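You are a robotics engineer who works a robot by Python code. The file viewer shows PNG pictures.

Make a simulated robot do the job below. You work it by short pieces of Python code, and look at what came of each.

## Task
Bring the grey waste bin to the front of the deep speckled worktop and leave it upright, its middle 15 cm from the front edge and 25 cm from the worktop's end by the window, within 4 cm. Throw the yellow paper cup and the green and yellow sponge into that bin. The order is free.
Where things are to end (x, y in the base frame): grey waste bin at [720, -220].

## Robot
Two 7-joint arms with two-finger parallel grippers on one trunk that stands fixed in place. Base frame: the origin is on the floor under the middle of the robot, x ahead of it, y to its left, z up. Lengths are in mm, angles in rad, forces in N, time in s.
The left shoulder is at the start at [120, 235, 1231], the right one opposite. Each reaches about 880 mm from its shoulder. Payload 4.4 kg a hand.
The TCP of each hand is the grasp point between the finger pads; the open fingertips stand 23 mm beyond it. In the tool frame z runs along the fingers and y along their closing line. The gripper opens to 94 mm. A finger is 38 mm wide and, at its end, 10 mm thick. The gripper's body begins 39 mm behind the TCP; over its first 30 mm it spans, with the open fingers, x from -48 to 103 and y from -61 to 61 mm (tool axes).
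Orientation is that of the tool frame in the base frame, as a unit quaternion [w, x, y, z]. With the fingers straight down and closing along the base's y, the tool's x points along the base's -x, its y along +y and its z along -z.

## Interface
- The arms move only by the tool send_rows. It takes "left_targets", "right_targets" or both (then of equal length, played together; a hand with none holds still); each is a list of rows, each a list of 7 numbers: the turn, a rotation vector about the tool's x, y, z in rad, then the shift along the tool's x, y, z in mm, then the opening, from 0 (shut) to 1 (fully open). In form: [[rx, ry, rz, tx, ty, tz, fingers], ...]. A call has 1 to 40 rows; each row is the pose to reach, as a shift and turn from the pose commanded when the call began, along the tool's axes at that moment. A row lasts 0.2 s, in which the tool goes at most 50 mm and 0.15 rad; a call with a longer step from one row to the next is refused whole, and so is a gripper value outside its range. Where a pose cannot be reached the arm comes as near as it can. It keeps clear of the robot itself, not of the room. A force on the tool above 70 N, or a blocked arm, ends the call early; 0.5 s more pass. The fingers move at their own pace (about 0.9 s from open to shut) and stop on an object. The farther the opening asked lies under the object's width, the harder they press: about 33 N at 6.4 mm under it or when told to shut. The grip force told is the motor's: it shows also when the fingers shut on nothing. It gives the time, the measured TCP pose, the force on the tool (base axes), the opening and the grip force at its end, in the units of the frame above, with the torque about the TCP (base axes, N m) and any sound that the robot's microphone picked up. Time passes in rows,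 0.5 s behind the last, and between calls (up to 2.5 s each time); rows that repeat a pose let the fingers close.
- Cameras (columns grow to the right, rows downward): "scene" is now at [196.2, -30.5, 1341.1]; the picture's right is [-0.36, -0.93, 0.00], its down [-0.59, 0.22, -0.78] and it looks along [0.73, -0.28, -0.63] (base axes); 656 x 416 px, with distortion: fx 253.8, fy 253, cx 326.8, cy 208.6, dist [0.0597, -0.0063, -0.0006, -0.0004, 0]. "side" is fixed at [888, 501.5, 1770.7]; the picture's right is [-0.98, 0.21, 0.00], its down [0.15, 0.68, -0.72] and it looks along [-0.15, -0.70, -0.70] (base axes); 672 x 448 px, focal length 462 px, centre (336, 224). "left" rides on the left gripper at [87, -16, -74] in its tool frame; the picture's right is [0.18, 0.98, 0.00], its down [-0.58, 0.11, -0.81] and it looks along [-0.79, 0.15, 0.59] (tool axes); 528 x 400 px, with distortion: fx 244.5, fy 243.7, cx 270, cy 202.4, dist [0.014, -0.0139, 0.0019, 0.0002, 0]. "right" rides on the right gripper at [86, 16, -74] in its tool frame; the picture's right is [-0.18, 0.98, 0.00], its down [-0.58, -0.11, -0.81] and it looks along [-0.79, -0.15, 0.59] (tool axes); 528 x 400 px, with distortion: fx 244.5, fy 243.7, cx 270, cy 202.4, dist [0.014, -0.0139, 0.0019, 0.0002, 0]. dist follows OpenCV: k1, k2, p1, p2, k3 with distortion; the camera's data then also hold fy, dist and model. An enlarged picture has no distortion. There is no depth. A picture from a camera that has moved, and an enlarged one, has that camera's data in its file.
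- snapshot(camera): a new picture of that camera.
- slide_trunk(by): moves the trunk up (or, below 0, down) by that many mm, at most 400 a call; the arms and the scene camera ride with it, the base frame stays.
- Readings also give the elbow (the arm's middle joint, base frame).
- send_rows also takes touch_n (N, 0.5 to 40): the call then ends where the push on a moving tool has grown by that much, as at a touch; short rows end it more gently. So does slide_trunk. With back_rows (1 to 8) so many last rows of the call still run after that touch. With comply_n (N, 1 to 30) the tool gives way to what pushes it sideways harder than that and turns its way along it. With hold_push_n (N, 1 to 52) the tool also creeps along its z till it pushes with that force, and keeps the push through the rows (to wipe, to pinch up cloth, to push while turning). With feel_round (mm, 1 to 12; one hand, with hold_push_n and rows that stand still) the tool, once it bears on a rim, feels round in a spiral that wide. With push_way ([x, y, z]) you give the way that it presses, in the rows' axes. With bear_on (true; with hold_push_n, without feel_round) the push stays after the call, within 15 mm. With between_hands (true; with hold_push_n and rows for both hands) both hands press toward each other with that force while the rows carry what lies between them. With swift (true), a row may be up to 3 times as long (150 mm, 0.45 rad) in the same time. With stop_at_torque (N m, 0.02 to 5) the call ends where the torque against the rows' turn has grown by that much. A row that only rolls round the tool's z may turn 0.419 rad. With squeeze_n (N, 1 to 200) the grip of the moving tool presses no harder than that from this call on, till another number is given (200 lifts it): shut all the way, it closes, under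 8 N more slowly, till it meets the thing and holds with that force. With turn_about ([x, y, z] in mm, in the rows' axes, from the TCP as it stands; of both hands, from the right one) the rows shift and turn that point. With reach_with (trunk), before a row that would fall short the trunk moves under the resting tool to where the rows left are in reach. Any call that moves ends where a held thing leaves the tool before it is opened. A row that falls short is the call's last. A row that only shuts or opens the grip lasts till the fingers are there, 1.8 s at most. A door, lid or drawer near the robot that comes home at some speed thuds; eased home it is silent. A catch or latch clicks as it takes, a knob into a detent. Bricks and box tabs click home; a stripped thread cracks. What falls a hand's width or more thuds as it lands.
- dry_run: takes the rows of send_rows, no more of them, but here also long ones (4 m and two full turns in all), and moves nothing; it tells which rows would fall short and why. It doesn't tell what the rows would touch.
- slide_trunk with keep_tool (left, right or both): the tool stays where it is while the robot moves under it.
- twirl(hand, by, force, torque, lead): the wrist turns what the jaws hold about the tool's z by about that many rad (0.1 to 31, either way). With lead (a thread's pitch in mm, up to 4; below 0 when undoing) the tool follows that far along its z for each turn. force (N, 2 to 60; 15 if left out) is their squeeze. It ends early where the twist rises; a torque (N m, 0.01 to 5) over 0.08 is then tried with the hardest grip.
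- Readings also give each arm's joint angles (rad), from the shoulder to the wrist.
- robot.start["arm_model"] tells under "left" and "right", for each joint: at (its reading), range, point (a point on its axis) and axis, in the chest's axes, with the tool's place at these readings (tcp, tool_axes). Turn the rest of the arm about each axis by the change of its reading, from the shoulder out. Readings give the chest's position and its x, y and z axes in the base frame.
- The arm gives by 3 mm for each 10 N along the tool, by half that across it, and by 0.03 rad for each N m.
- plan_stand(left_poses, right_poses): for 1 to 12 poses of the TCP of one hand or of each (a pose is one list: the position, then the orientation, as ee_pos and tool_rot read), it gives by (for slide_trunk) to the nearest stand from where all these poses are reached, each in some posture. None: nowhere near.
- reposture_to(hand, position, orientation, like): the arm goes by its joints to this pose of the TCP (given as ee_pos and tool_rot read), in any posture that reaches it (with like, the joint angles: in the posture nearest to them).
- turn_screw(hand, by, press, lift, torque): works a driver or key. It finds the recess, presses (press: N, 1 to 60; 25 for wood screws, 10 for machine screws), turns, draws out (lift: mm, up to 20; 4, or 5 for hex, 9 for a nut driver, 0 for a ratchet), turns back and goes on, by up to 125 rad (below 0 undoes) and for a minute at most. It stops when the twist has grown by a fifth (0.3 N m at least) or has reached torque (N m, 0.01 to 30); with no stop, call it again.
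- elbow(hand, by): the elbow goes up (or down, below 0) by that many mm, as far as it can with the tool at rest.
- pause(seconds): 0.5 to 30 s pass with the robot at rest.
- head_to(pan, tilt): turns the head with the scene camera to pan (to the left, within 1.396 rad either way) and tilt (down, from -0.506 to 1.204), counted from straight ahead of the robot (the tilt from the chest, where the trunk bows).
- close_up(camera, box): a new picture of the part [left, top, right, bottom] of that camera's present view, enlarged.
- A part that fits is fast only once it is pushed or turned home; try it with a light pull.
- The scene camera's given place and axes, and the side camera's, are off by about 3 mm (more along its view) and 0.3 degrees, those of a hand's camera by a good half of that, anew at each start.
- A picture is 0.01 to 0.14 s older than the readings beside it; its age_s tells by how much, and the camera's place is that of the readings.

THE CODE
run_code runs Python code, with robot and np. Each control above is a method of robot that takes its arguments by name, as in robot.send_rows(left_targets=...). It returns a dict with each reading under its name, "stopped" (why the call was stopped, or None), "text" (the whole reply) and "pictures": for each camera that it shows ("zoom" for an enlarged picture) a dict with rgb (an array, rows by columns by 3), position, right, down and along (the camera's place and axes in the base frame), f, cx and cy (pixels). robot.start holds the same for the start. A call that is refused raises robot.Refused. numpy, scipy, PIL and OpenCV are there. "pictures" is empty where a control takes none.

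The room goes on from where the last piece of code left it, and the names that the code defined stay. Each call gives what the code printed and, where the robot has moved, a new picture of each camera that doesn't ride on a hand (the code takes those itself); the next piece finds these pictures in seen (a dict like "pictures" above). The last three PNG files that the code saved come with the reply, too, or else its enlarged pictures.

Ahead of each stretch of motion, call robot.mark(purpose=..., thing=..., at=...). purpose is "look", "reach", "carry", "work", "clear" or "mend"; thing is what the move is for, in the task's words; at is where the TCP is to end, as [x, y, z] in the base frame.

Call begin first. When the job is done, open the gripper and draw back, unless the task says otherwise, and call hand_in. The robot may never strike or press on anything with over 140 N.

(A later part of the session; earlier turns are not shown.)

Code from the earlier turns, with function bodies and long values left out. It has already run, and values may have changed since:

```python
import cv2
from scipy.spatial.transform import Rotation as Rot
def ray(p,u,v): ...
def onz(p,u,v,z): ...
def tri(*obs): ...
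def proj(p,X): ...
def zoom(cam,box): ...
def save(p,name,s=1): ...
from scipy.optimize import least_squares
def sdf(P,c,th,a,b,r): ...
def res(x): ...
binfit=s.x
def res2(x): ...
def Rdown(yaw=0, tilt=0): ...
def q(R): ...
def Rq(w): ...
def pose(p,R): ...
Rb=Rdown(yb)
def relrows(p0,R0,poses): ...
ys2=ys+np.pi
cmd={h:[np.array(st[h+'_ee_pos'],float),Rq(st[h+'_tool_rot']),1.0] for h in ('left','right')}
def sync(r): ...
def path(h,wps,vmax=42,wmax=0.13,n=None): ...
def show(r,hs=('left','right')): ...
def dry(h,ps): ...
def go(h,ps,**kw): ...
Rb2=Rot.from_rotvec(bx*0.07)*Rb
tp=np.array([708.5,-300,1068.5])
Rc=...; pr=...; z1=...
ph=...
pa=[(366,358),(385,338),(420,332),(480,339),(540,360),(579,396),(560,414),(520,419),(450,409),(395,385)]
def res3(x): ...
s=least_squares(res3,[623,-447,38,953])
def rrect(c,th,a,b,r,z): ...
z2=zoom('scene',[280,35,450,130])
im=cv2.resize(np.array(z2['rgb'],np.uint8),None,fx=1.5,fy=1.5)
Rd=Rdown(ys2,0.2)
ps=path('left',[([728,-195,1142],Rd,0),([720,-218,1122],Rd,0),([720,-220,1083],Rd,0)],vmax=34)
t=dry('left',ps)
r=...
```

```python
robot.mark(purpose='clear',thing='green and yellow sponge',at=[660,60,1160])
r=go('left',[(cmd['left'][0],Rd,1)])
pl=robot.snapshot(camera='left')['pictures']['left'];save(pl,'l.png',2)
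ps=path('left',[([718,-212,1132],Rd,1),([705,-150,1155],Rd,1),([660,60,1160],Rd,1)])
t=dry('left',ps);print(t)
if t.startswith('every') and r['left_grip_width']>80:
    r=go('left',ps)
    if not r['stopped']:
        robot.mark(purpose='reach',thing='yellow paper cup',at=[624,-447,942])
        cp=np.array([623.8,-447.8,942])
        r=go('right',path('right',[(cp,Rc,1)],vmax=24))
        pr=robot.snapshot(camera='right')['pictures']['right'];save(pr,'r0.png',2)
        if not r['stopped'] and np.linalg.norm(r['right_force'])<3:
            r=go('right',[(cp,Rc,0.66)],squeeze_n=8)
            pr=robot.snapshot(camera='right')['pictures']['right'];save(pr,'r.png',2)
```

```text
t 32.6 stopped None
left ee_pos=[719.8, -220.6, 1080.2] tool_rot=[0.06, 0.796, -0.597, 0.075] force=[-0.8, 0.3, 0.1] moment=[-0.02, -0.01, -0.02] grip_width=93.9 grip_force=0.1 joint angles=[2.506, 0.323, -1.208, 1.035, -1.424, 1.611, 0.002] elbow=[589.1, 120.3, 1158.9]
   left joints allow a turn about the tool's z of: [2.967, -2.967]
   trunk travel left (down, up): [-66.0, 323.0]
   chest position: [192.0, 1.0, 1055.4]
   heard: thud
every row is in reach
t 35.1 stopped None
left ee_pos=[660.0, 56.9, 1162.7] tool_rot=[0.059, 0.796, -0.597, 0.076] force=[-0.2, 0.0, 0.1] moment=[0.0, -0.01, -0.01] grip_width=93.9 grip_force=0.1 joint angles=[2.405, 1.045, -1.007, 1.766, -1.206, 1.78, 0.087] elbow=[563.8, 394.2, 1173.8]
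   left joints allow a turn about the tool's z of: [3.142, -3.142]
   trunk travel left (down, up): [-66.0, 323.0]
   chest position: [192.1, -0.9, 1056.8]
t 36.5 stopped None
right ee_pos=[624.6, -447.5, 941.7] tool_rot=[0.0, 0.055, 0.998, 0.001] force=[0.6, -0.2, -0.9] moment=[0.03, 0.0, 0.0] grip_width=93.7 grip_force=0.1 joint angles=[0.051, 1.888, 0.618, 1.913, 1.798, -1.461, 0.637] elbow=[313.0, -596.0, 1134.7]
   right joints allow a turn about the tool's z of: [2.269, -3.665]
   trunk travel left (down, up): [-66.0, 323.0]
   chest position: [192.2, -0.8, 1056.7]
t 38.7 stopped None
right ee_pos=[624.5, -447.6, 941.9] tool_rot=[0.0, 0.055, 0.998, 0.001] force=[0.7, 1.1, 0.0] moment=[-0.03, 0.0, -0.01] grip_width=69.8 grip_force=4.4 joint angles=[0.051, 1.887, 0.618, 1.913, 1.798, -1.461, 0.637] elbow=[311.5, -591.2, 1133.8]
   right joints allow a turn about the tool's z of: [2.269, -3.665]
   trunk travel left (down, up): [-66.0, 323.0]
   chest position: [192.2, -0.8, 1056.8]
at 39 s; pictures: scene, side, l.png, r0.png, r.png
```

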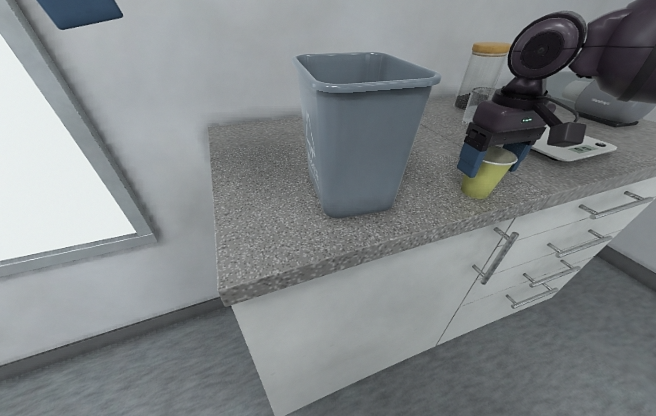

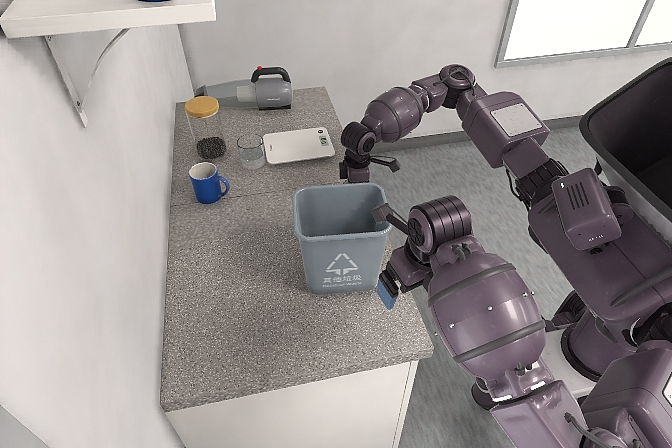

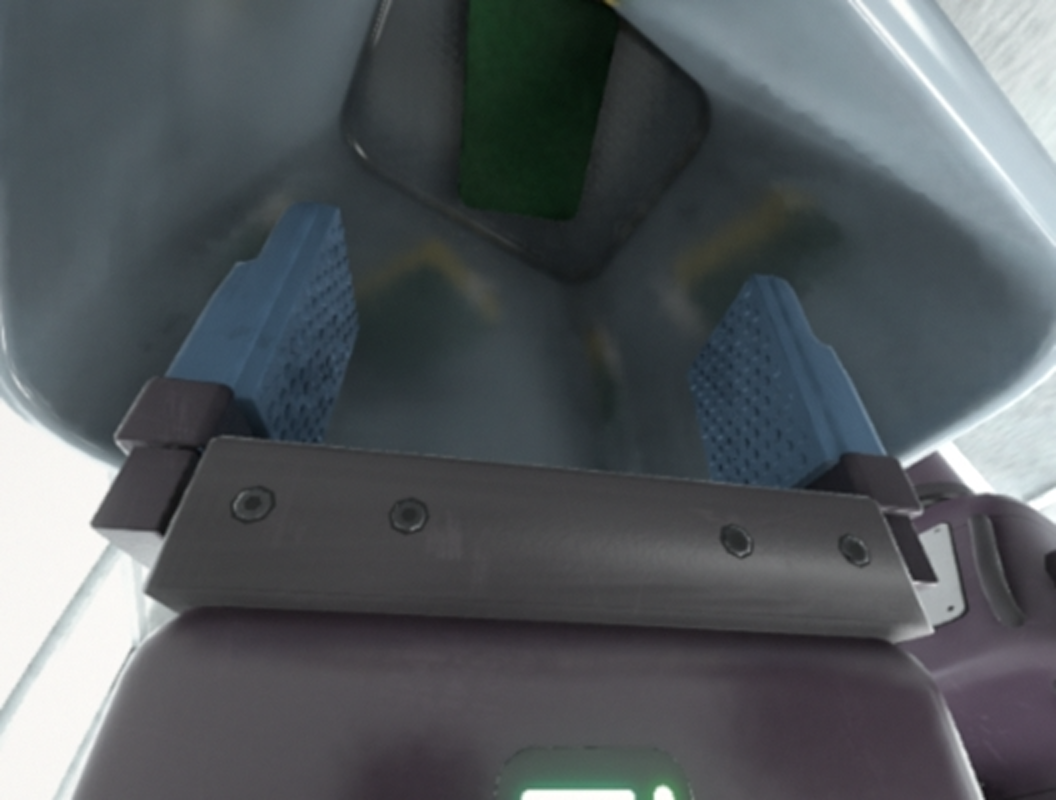

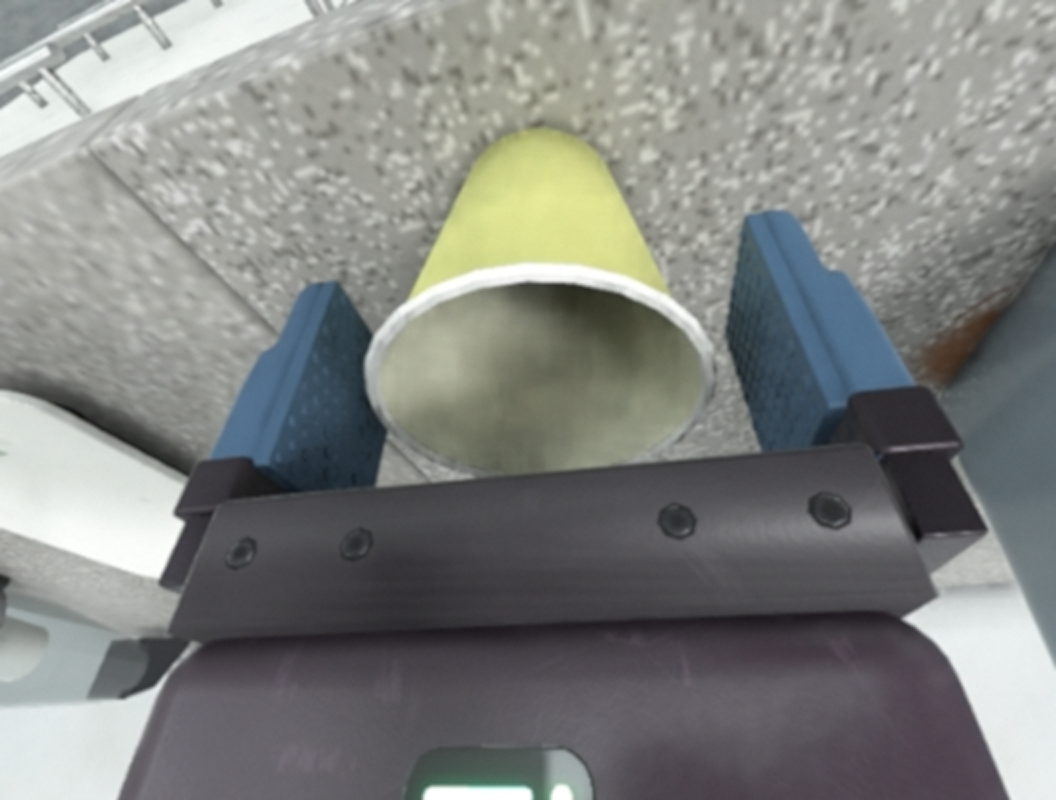

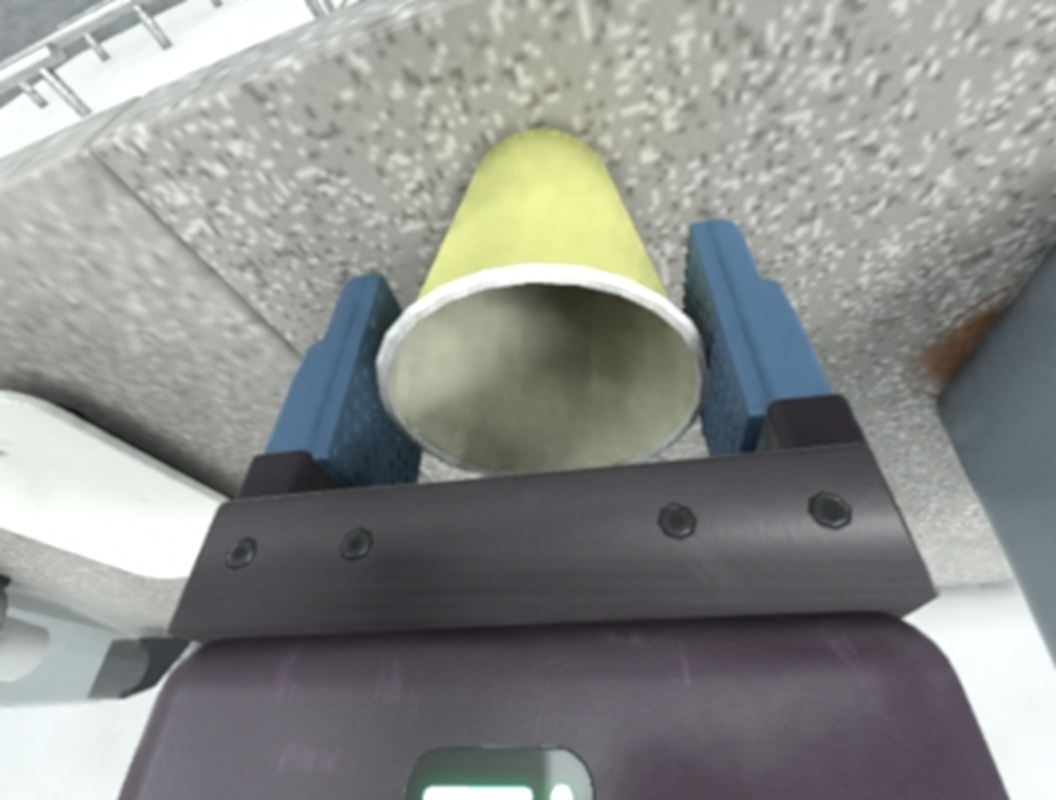

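```python
g=0.66
ps=path('right',[([630,-440,1090],Rc,g),([655,-392,1175],Rc,g),([692,-300,1190],Rc,g),([718,-228,1168],Rc,g),([722,-221,1083],Rc,g)],vmax=40)
print(np.array([p[0] for p in ps]).round())
t=dry('right',ps);print(t)
if t.startswith('every'):
    robot.mark(purpose='carry',thing='yellow paper cup',at=[722,-221,1083])
    r=go('right',ps)
    pr=robot.snapshot(camera='right')['pictures']['right'];save(pr,'r.png',2)
```

```text
[[ 624. -448.  955.]
 [ 624. -447.  984.]
 [ 626. -446. 1022.]
 [ 628. -443. 1059.]
 [ 630. -440. 1094.]
 [ 637. -427. 1132.]
 [ 648. -405. 1165.]
 [ 660. -380. 1179.]
 [ 674. -346. 1186.]
 [ 689. -308. 1190.]
 [ 703. -268. 1186.]
 [ 716. -233. 1173.]
 [ 720. -225. 1152.]
 [ 722. -222. 1119.]
 [ 722. -221. 1093.]
 [ 722. -221. 1083.]]
every row is in reach
t 42.3 stopped None
right ee_pos=[722.0, -219.7, 1085.1] tool_rot=[0.001, 0.055, 0.998, -0.002] force=[0.2, 0.9, -0.4] moment=[0.02, 0.0, -0.01] grip_width=62.9 grip_force=3.6 joint angles=[-0.192, 2.534, 1.058, 1.569, 2.164, -1.497, 0.866] elbow=[453.6, -439.0, 1255.9]
   right joints allow a turn about the tool's z of: [2.094, -4.014]
   trunk travel left (down, up): [-66.0, 323.0]
   chest position: [192.7, -0.0, 1054.8]
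at 42 s; pictures: scene, side, r.png
```

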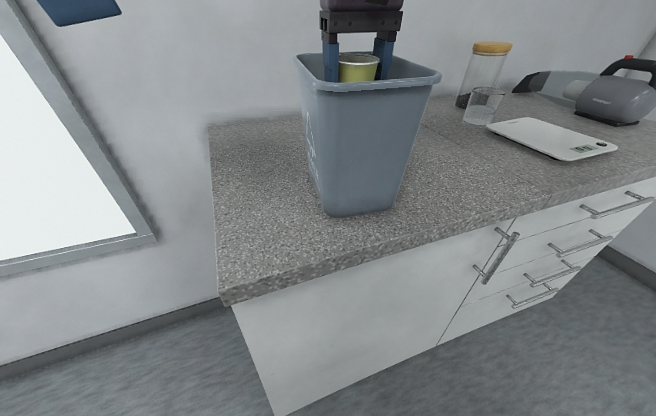

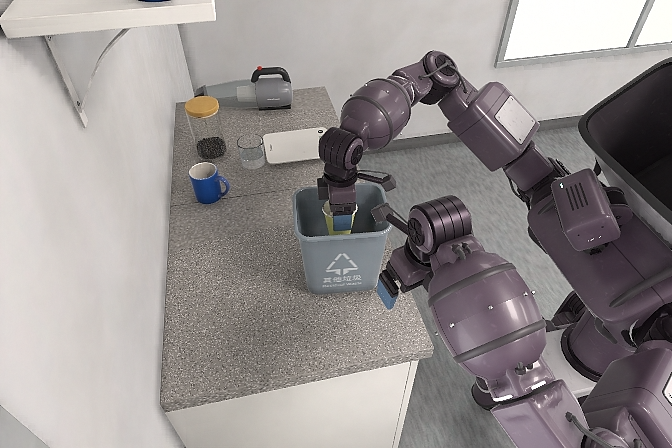

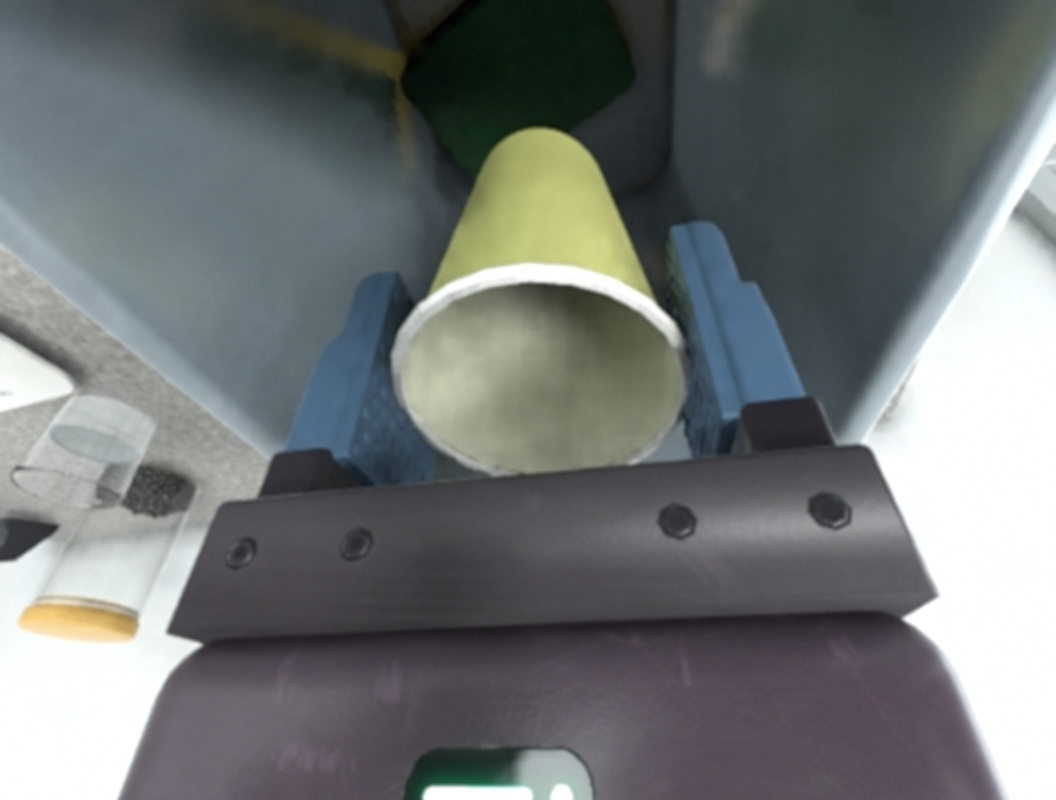

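```python
robot.mark(purpose='clear',thing='yellow paper cup',at=[610,-370,1190])
r=go('right',[(cmd['right'][0],Rc,1)])
pr=robot.snapshot(camera='right')['pictures']['right'];save(pr,'r.png',2)
ps=path('right',[([719,-223,1135],Rc,1),([690,-262,1172],Rc,1),([610,-370,1190],Rc,1)])
t=dry('right',ps);print(t)
if t.startswith('every') and r['right_grip_width']>85:
    r=go('right',ps)
    for cam,box,nm in (('side',[270,170,420,305],'a.png'),('scene',[270,30,560,230],'b.png')):
        z2=zoom(cam,box);im=cv2.resize(np.array(z2['rgb'],np.uint8),None,fx=1.5,fy=1.5)
        cv2.polylines(im,[(proj(z2,rrect([720,-220],*binfit[2:]))*1.5).astype(np.int32)],True,(255,0,0),1);save(im,nm)
```

```text
t 43.3 stopped None
right ee_pos=[722.0, -219.7, 1085.1] tool_rot=[0.001, 0.055, 0.998, -0.002] force=[-0.1, 0.3, -0.2] moment=[-0.03, -0.01, 0.03] grip_width=93.3 grip_force=0.0 joint angles=[-0.192, 2.534, 1.058, 1.569, 2.164, -1.497, 0.866] elbow=[453.6, -439.0, 1255.9]
   right joints allow a turn about the tool's z of: [2.094, -4.014]
   trunk travel left (down, up): [-66.0, 323.0]
   chest position: [192.6, -0.0, 1054.8]
   heard: thud
every row is in reach
t 45.4 stopped None
right ee_pos=[609.8, -370.9, 1189.8] tool_rot=[0.001, 0.055, 0.998, 0.001] force=[0.1, -0.4, -0.5] moment=[-0.01, -0.02, -0.04] grip_width=93.3 grip_force=0.1 joint angles=[0.131, 2.117, 1.096, 1.707, 2.105, -1.936, 0.794] elbow=[346.7, -550.5, 1211.4]
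   right joints allow a turn about the tool's z of: [2.269, -3.84]
   trunk travel left (down, up): [-66.0, 323.0]
   chest position: [192.8, -0.1, 1054.5]
at 45 s; pictures: scene, side, r.png, a.png, b.png
```

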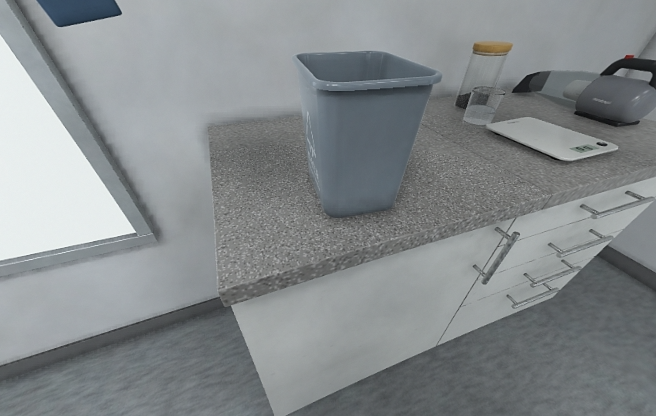

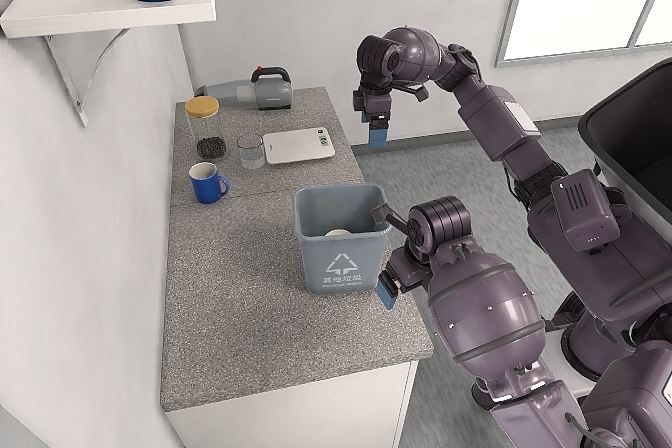

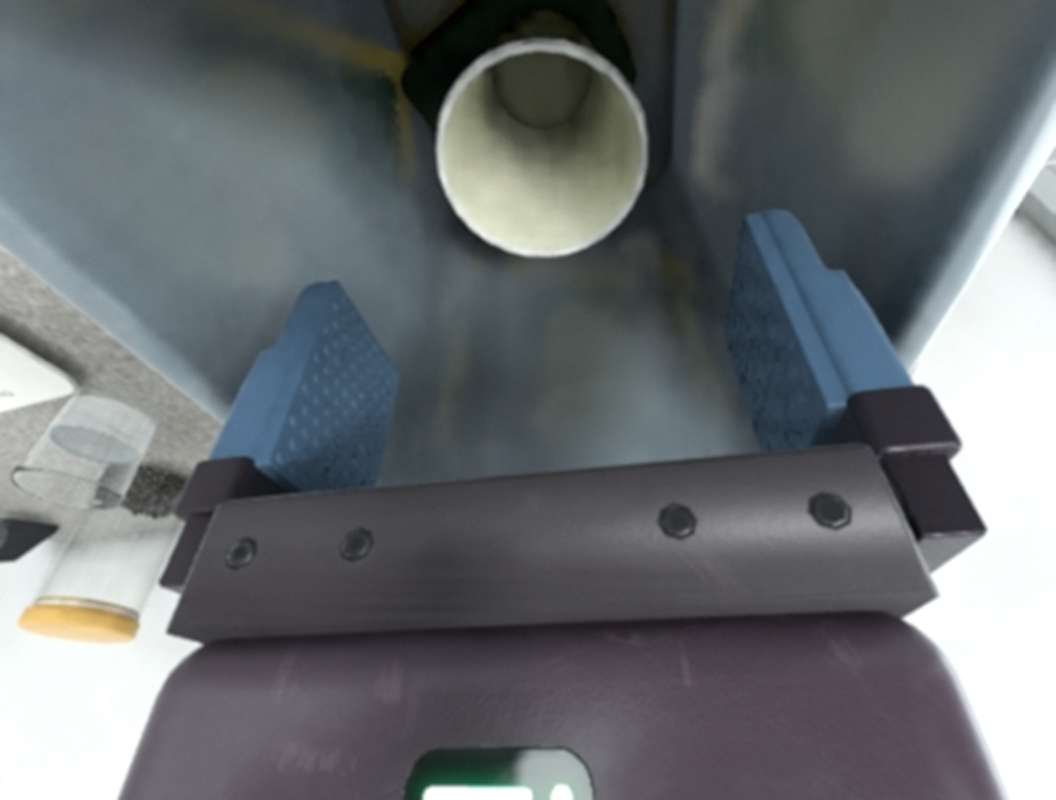

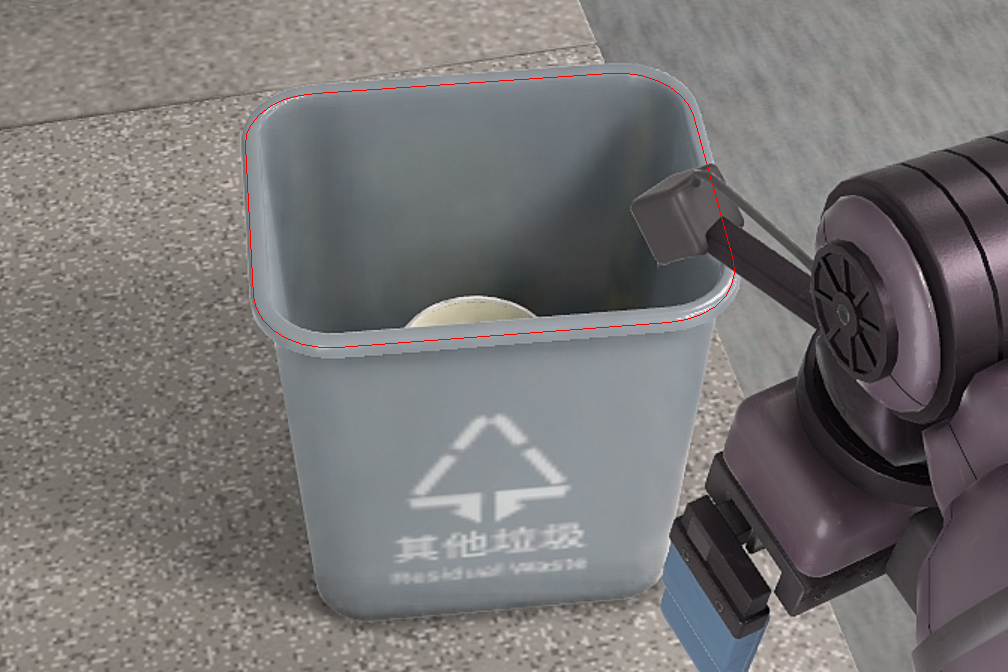

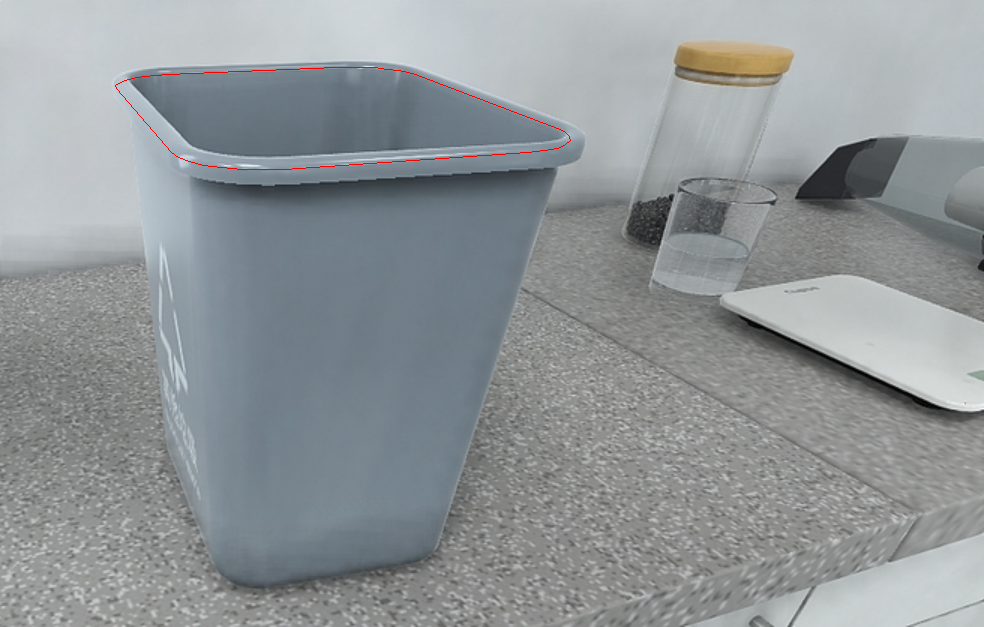

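Request:
hand_in()

```text
Handed in.
```

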